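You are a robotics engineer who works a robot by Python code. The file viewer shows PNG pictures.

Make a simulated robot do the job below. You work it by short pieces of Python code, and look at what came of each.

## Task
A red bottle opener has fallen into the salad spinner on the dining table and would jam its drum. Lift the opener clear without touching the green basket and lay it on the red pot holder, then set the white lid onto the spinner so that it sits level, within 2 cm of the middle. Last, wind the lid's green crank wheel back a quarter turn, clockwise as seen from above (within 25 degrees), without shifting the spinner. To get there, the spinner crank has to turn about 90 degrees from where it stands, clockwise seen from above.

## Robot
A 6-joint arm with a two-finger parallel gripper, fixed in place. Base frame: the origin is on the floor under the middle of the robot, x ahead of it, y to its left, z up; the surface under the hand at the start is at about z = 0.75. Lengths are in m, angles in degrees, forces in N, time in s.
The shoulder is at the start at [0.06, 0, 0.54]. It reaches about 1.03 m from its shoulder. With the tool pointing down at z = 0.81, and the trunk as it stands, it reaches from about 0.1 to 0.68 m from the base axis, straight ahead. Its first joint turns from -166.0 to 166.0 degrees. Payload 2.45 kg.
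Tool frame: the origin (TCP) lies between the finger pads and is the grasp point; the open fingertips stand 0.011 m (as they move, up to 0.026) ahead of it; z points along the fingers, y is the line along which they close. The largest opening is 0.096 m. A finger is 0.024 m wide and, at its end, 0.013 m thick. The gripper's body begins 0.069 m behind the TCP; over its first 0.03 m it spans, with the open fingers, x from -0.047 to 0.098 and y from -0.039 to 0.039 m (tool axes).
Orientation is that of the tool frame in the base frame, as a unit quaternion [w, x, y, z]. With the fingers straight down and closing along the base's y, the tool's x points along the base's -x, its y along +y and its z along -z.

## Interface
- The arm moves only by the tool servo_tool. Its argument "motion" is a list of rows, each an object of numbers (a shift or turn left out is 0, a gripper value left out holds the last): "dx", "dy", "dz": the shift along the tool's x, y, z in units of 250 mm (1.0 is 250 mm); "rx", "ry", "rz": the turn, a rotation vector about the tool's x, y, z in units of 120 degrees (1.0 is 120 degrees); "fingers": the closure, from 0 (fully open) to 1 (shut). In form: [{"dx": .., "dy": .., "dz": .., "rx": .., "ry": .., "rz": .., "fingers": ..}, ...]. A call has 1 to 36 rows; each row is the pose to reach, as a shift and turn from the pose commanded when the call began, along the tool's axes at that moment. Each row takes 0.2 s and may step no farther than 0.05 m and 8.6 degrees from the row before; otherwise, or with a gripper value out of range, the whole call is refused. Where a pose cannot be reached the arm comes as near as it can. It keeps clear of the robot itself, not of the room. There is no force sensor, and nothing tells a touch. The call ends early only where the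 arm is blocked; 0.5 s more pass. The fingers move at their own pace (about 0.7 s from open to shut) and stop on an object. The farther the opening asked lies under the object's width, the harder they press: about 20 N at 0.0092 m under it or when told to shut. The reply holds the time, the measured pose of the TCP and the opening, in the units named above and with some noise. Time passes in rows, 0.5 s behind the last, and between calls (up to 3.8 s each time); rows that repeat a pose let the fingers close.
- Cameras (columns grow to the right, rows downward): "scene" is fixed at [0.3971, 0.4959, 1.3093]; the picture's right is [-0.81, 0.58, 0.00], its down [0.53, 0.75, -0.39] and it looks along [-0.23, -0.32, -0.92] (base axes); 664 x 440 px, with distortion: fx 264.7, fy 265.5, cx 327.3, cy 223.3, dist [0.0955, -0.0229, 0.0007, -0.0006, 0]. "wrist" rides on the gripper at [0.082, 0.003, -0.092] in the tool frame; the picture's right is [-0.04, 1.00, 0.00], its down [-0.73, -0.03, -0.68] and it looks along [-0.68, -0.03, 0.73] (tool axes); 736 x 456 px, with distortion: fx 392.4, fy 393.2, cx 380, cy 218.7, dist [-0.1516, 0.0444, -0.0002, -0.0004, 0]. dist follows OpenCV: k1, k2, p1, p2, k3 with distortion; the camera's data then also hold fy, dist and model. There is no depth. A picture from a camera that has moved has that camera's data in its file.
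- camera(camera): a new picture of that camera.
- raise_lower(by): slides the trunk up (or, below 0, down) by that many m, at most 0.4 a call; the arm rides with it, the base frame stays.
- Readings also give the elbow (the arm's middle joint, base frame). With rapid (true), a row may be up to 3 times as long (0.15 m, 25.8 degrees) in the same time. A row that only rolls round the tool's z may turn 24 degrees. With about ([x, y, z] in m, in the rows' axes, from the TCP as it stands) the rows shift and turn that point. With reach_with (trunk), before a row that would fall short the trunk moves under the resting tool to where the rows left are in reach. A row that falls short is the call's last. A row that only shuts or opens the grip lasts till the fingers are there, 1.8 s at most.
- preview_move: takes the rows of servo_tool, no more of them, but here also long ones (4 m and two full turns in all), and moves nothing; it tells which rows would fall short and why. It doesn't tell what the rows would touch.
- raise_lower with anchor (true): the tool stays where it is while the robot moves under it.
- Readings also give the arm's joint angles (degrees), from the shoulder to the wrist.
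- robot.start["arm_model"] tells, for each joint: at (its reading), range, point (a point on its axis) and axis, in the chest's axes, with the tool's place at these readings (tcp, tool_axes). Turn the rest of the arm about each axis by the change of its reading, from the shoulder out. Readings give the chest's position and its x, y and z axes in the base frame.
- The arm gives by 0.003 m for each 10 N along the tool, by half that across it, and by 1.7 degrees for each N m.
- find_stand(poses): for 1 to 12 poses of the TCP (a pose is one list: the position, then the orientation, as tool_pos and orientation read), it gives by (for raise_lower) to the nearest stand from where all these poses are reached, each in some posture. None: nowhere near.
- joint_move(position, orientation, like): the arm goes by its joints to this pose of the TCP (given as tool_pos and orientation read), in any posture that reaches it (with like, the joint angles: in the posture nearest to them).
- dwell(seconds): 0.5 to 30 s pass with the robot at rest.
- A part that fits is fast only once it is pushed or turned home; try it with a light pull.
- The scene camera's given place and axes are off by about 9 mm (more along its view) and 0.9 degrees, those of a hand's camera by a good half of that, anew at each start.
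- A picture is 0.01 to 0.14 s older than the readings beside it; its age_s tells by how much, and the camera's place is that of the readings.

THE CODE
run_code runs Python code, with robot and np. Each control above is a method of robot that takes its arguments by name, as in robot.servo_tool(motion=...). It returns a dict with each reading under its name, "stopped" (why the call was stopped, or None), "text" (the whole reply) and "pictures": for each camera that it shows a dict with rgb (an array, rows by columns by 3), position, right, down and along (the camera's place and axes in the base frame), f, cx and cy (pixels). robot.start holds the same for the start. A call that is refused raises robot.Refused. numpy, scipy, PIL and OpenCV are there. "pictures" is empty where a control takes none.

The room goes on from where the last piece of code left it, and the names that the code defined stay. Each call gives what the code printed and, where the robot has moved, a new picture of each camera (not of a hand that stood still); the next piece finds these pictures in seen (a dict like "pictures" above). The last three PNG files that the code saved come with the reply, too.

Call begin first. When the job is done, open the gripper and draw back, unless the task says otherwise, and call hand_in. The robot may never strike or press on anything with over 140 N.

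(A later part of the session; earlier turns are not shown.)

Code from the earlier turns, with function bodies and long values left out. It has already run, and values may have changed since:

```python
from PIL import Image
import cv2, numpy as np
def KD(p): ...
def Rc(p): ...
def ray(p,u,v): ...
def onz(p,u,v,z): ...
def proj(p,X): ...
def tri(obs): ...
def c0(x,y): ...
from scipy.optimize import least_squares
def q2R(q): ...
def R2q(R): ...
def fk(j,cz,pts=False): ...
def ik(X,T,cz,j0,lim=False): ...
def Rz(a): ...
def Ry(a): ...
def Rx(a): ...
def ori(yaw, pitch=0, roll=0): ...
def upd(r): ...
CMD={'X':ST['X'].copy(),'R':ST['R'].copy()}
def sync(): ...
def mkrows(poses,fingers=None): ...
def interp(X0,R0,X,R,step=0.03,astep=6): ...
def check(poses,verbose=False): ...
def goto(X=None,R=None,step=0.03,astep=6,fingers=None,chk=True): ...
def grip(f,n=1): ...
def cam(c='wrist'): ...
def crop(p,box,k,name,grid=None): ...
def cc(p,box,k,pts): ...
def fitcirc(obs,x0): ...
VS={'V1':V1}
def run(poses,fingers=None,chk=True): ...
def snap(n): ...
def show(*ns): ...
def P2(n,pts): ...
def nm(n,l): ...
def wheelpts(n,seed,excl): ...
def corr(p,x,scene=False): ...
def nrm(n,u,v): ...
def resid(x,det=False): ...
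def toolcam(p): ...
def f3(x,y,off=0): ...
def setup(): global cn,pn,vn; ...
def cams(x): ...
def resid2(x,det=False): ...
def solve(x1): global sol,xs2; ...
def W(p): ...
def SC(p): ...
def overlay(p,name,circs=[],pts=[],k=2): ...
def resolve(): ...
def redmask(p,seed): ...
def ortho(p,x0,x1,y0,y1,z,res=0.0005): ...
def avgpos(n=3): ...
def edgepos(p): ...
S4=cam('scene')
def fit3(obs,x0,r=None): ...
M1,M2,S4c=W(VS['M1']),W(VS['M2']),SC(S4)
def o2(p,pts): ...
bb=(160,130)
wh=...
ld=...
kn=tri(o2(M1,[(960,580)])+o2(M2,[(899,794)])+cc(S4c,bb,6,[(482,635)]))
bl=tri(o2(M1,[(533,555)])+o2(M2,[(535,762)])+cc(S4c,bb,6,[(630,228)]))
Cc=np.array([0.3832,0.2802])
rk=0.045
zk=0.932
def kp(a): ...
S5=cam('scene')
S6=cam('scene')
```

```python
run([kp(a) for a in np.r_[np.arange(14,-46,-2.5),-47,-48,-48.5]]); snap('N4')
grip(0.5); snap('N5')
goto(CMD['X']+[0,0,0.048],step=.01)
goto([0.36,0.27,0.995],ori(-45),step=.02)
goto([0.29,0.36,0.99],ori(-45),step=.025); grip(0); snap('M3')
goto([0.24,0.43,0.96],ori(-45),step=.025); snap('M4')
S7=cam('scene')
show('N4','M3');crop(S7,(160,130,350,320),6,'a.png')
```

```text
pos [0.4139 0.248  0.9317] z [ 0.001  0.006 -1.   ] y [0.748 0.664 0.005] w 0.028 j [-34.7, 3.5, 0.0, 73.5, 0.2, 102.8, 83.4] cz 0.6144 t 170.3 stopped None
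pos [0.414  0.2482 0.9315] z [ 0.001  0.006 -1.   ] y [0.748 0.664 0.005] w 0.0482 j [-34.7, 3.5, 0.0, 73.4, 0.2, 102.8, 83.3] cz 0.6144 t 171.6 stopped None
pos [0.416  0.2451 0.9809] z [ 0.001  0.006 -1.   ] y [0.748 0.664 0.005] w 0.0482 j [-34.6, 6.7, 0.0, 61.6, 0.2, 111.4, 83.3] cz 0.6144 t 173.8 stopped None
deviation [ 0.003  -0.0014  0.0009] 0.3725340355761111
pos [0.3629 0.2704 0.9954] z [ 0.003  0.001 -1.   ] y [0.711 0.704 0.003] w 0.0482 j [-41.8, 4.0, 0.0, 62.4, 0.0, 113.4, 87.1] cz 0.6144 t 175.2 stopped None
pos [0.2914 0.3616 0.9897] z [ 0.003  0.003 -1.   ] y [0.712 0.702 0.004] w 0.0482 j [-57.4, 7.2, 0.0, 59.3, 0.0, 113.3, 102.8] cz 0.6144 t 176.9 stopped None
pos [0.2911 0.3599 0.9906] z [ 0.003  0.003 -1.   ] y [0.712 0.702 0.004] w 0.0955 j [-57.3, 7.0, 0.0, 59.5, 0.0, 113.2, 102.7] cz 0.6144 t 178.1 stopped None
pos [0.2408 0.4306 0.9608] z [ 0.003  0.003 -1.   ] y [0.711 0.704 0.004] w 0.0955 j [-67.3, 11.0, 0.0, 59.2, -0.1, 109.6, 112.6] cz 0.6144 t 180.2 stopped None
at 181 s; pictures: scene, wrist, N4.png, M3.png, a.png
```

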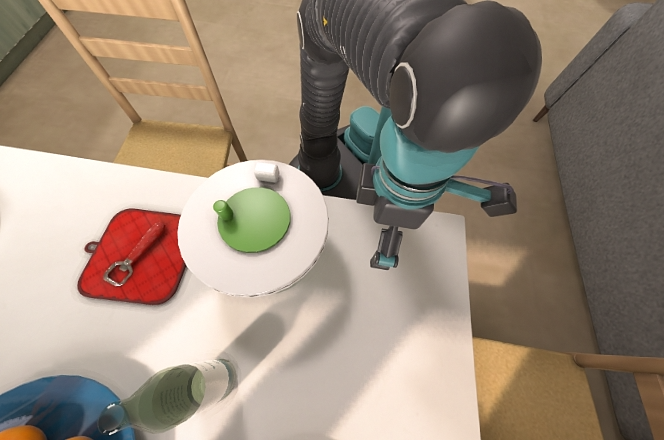

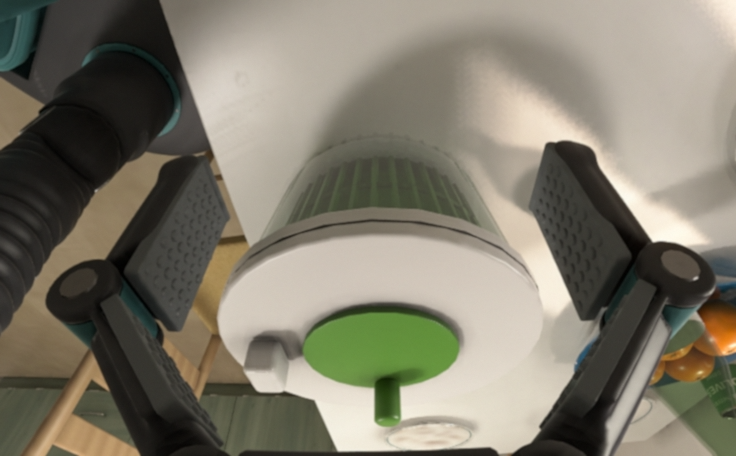

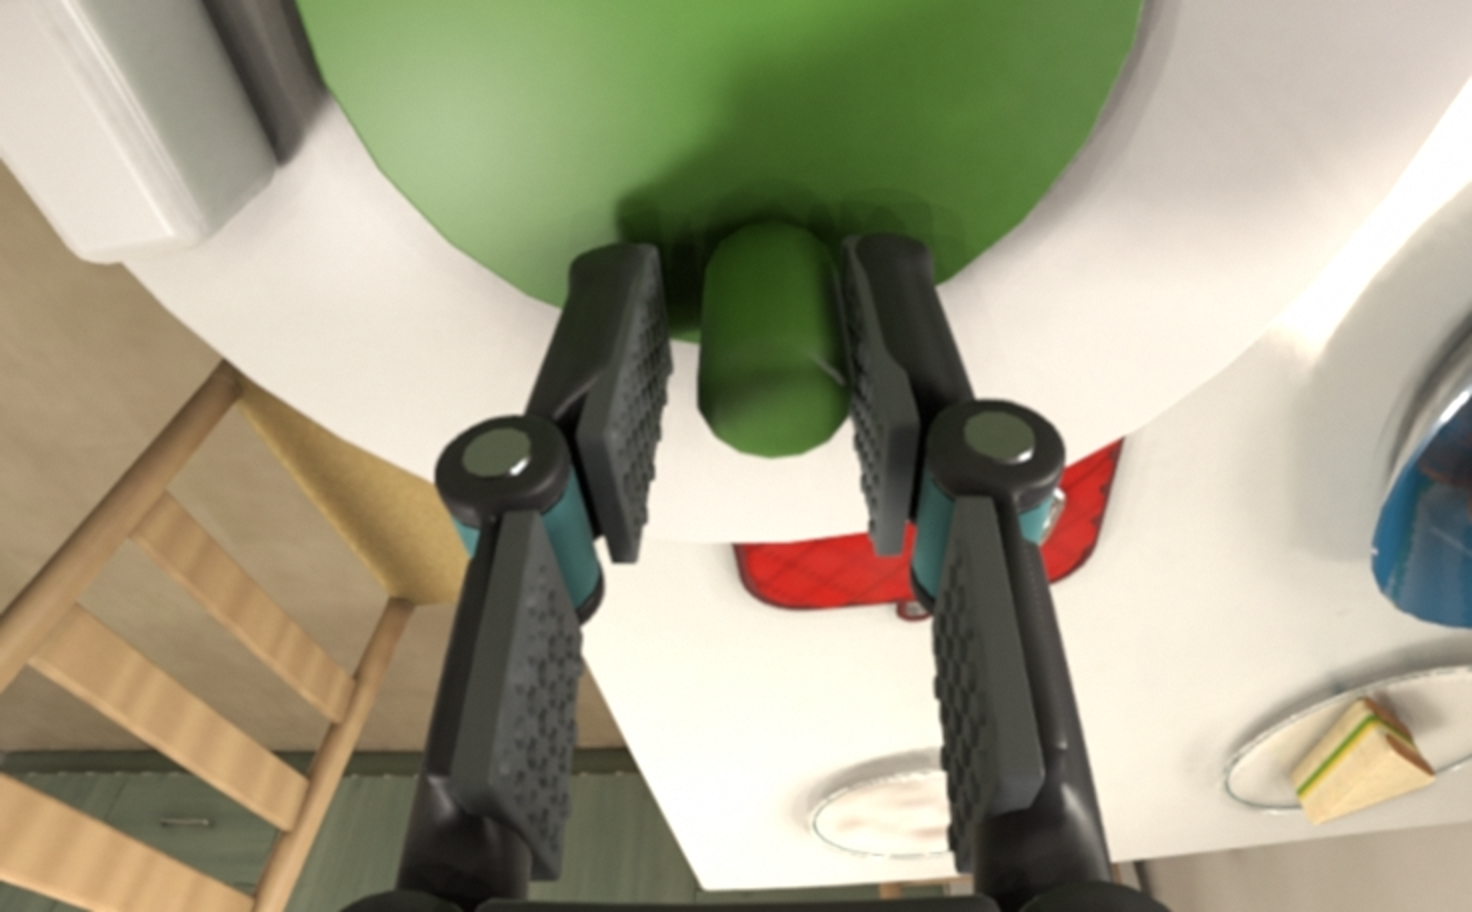

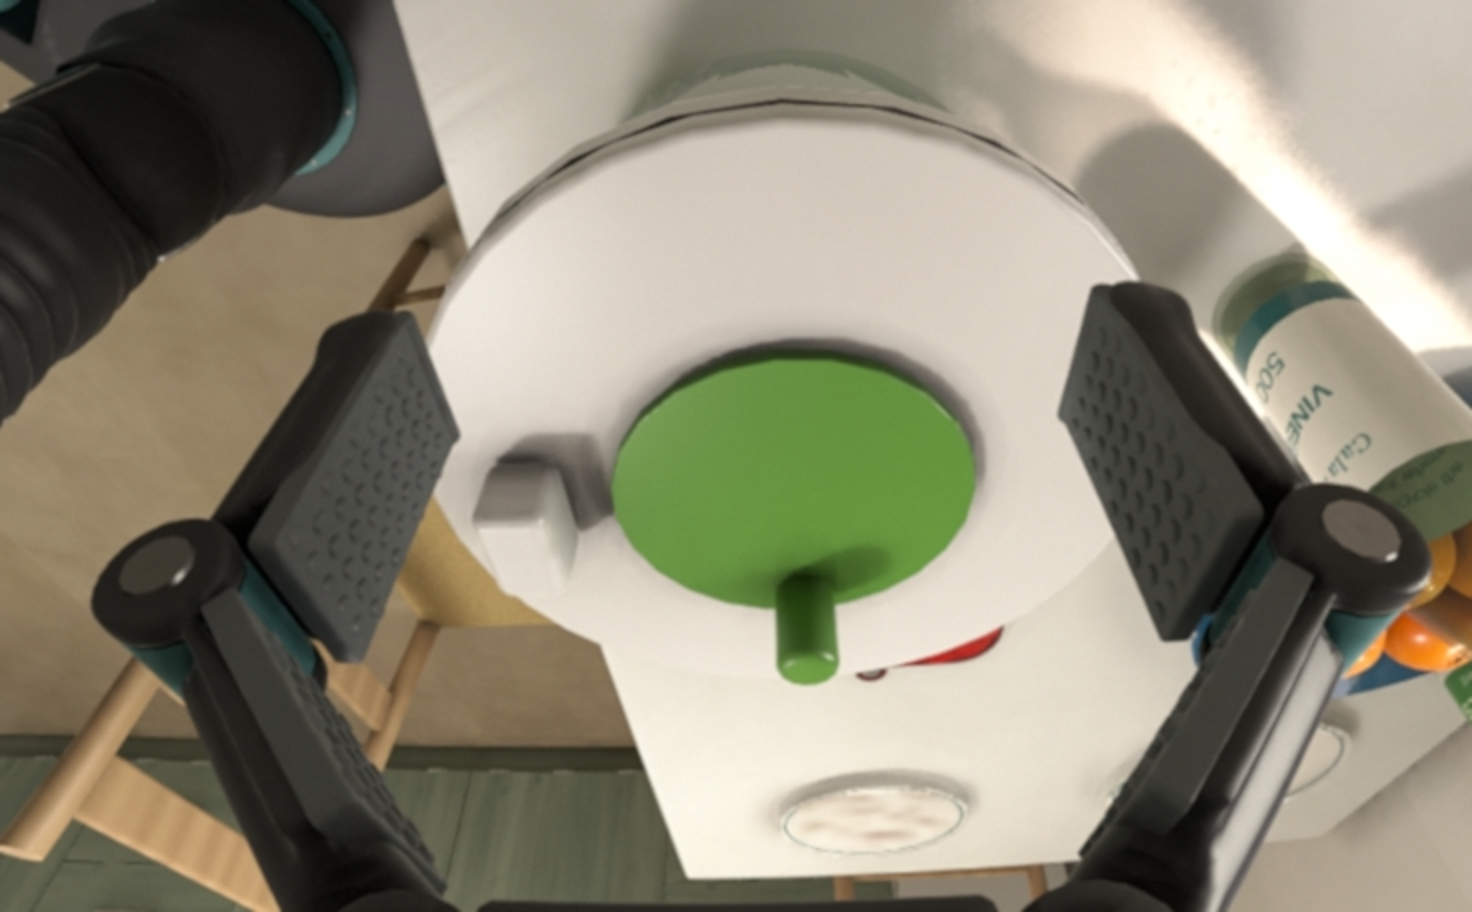

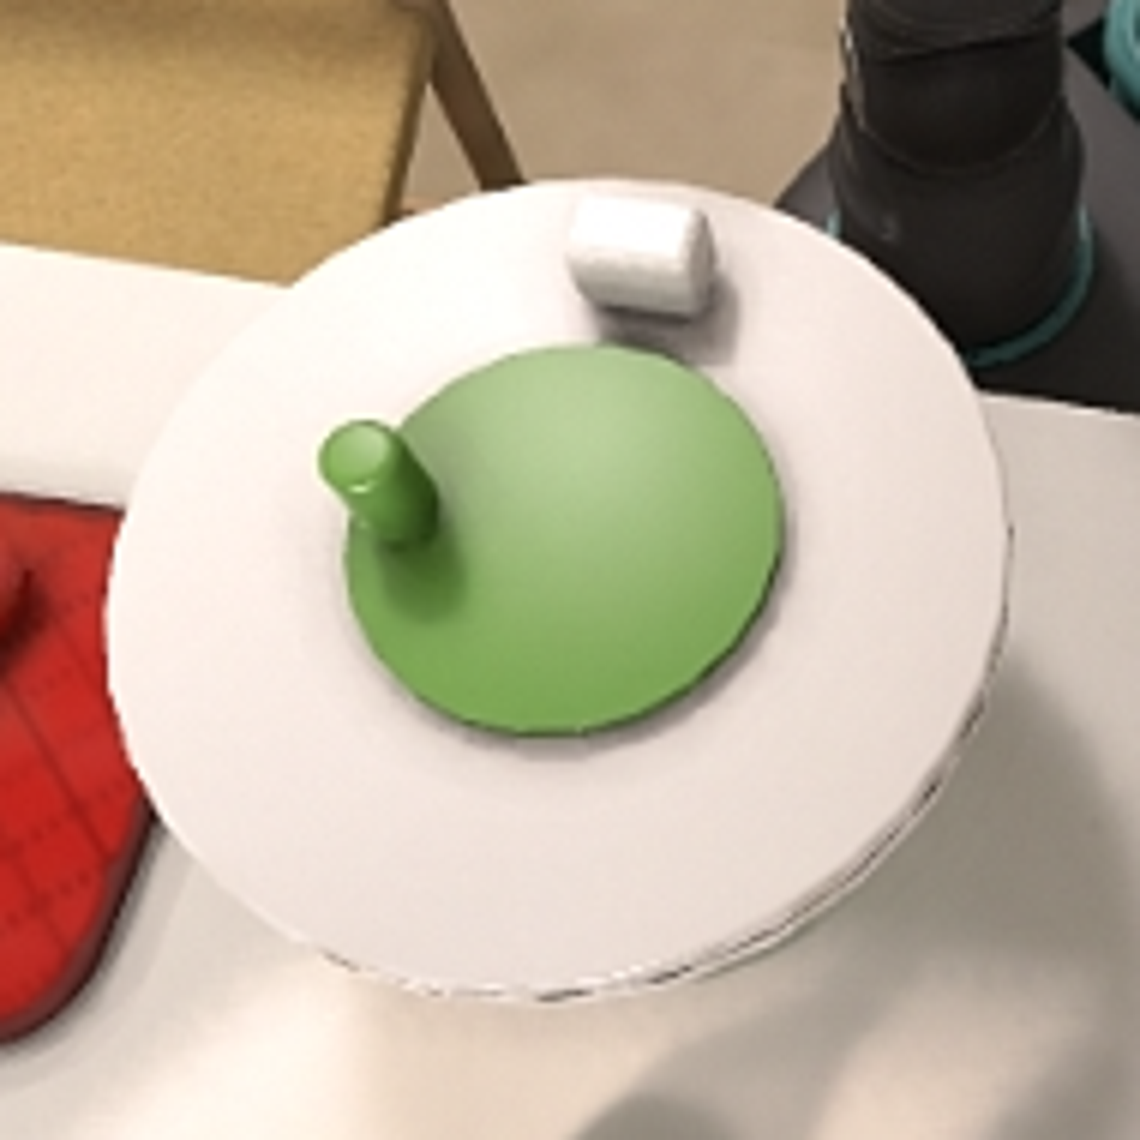

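```python
M3,M4,S7c=W(VS['M3']),W(VS['M4']),SC(S7)
kn=tri(o2(M3,[(808,666)])+cc(S7c,bb,6,[(358,456)])+[(M4,388,421)]);print('knob',kn)
wh=o2(M3,[(612,490),(642,415),(720,370),(800,358),(890,374),(950,415),(975,475),(940,560),(870,595),(750,603),(690,587),(635,545)])+cc(S7c,bb,6,[(346,565),(440,385),(570,346),(690,368),(762,443),(781,530),(742,625),(660,700),(570,731),(470,722),(390,662)])
w=fit3(wh,[.383,.283,.897,0,0,.06]);print('wheel',w)
print('knob angle',np.degrees(np.arctan2(*(kn[0]-w[0][:3])[[1,0]])))
goto([0.21,0.455,0.87],ori(-45,14),step=.02); snap('M5')
overlay(W(VS['M5']),'a.png',[xs2[16:20],[.3828,.2805,.871,.1245]])
show('M5')
```

```text
knob (array([0.4163, 0.2497, 0.9312]), [array([0.1, 1.7]), array([0.2, 0.2]), array([-0.2, -1.1])])
wheel (array([ 0.3821,  0.2798,  0.8957, -0.0131, -0.018 ,  0.0599]), np.float64(1.28), np.float64(0.59))
knob angle -41.323199104369316
pos [0.2109 0.4559 0.8701] z [ 0.166 -0.17  -0.971] y [ 0.708  0.707 -0.003] w 0.0955 j [-77.0, 12.2, 0.0, 72.9, -11.8, 102.2, 120.4] cz 0.6144 t 182.6 stopped None
at 183 s; pictures: scene, wrist, a.png, M5.png
```

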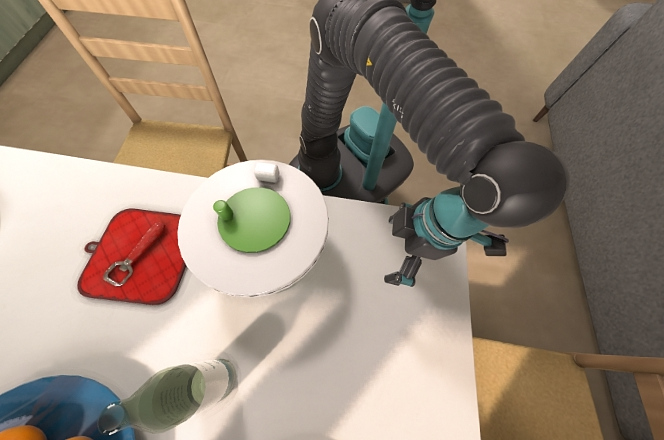

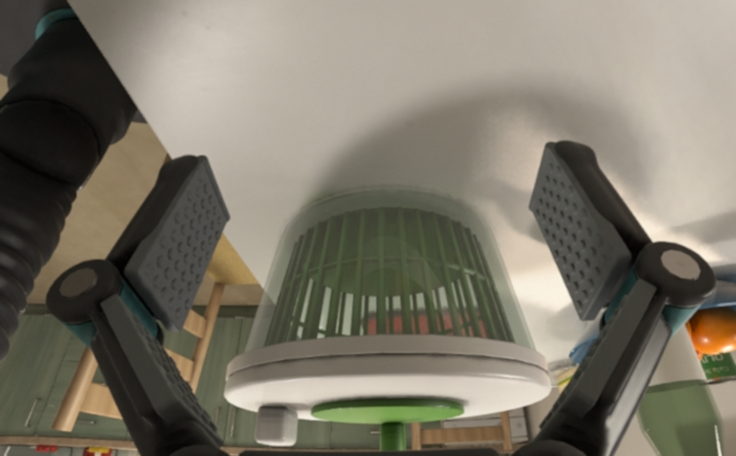

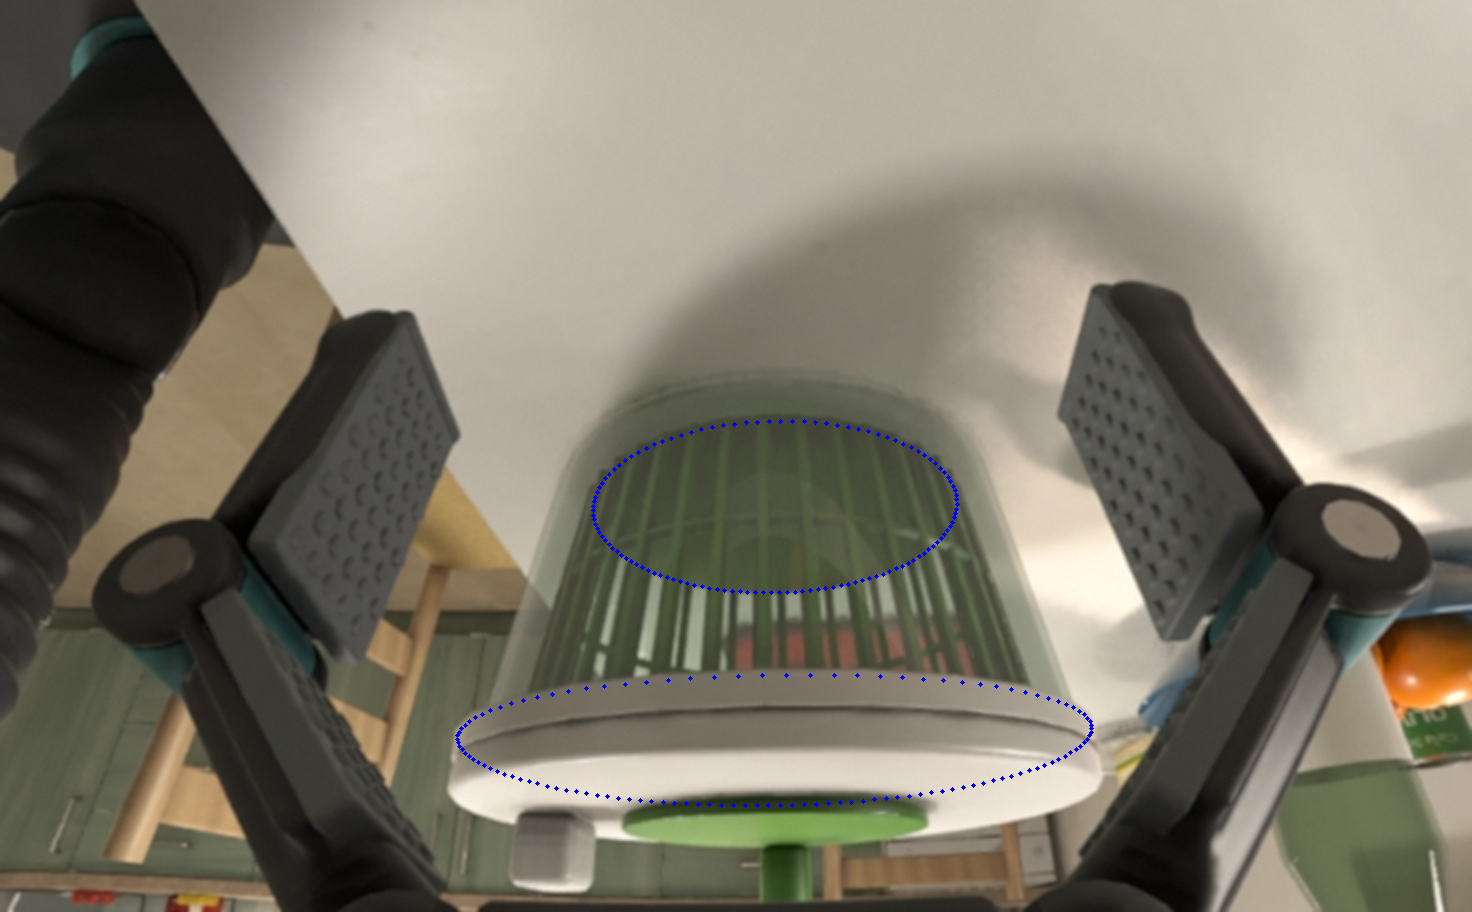

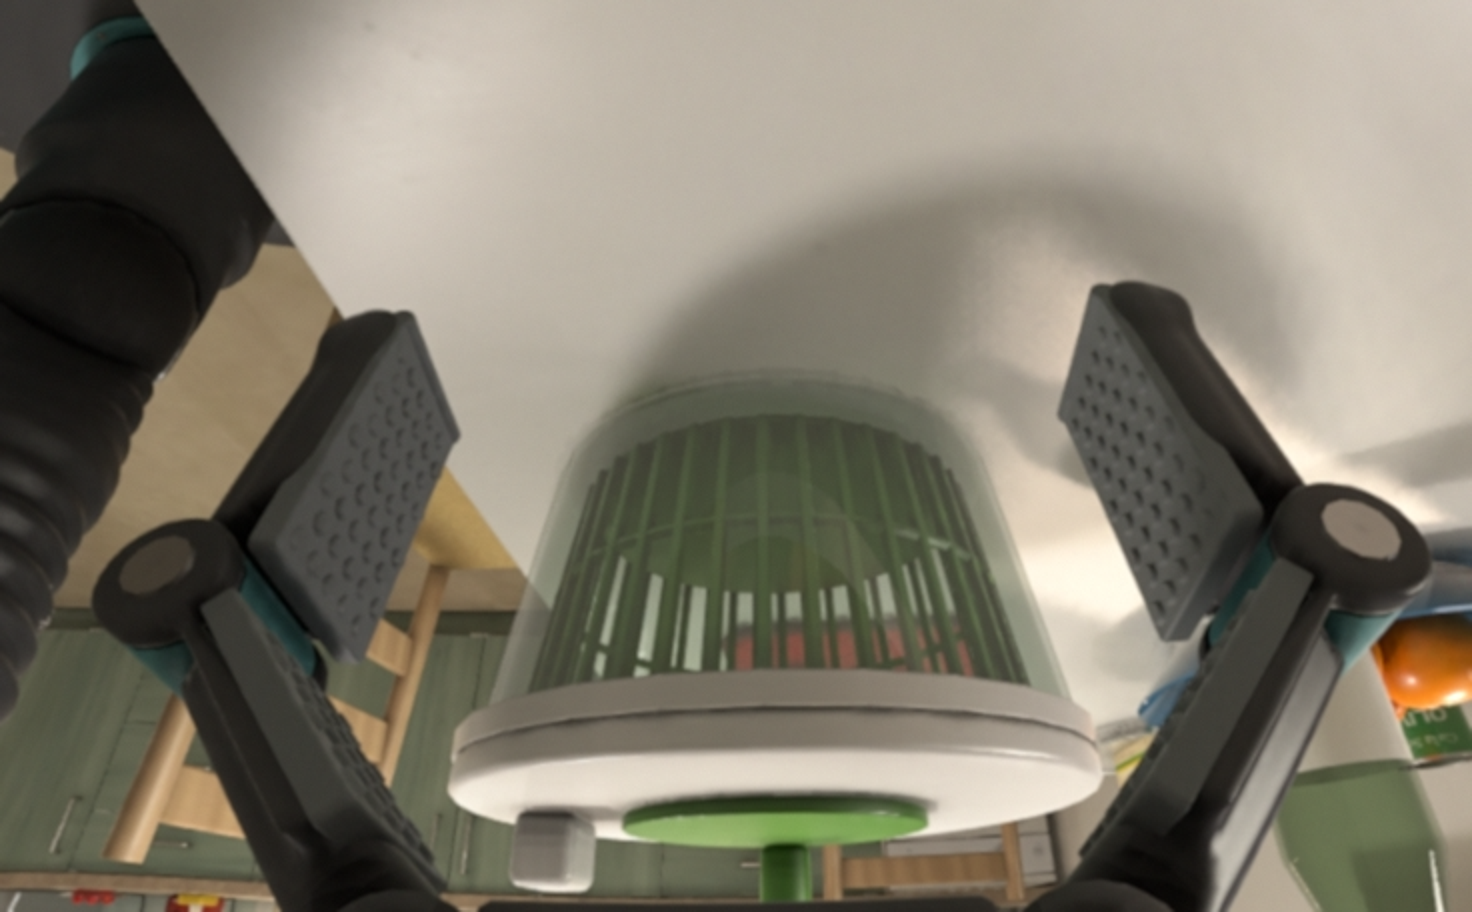

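```python
goto([0.185,0.475,0.955],ori(-45),step=.02)
robot.dwell(seconds=2)
crop(cam('scene'),(60,140,360,320),5,'a.png')
```

```text
pos [0.1874 0.4749 0.9558] z [ 0.002 -0.001 -1.   ] y [0.709 0.705 0.001] w 0.0955 j [-75.0, 14.9, 0.0, 54.9, 0.0, 110.2, 120.2] cz 0.6144 t 184.9 stopped None
at 187 s; pictures: scene, wrist, a.png
```

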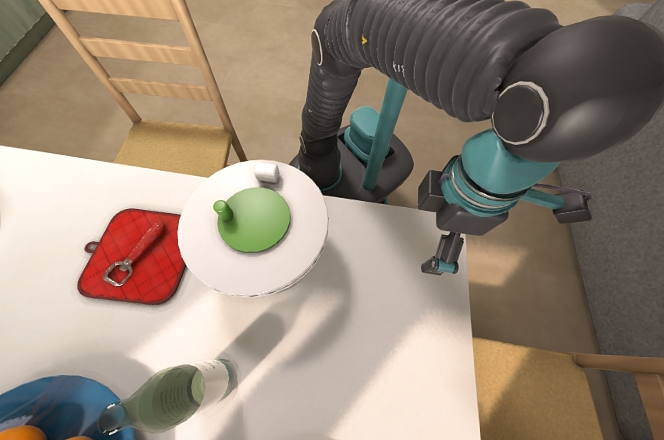

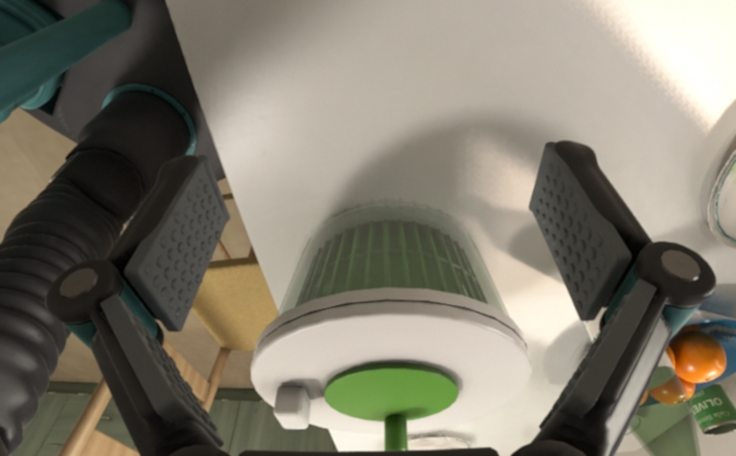

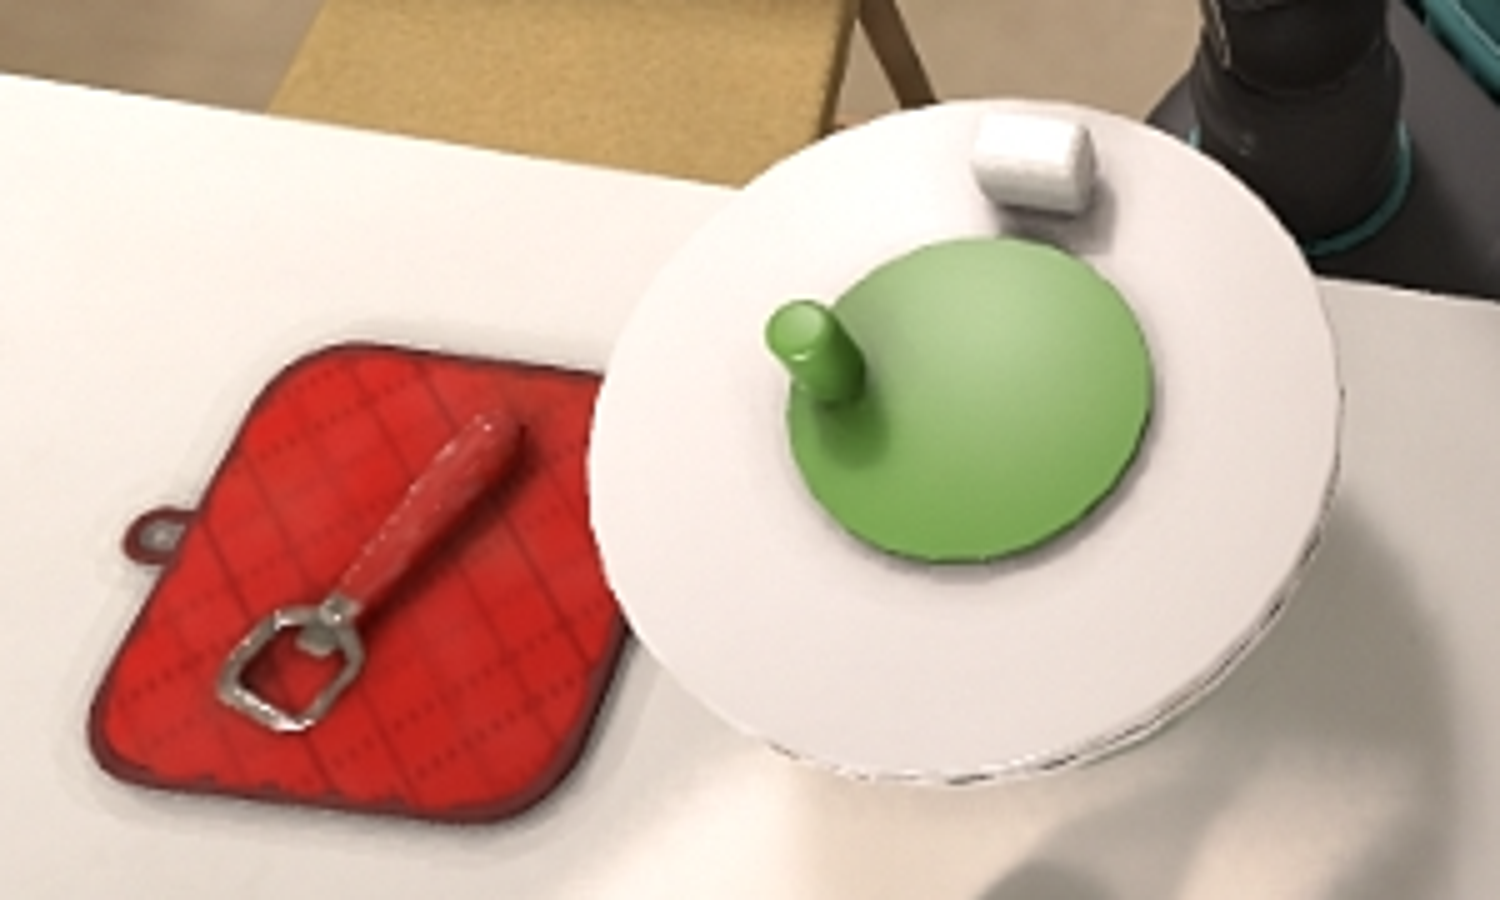

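Request:
hand_in()

```text
Handed in.
```

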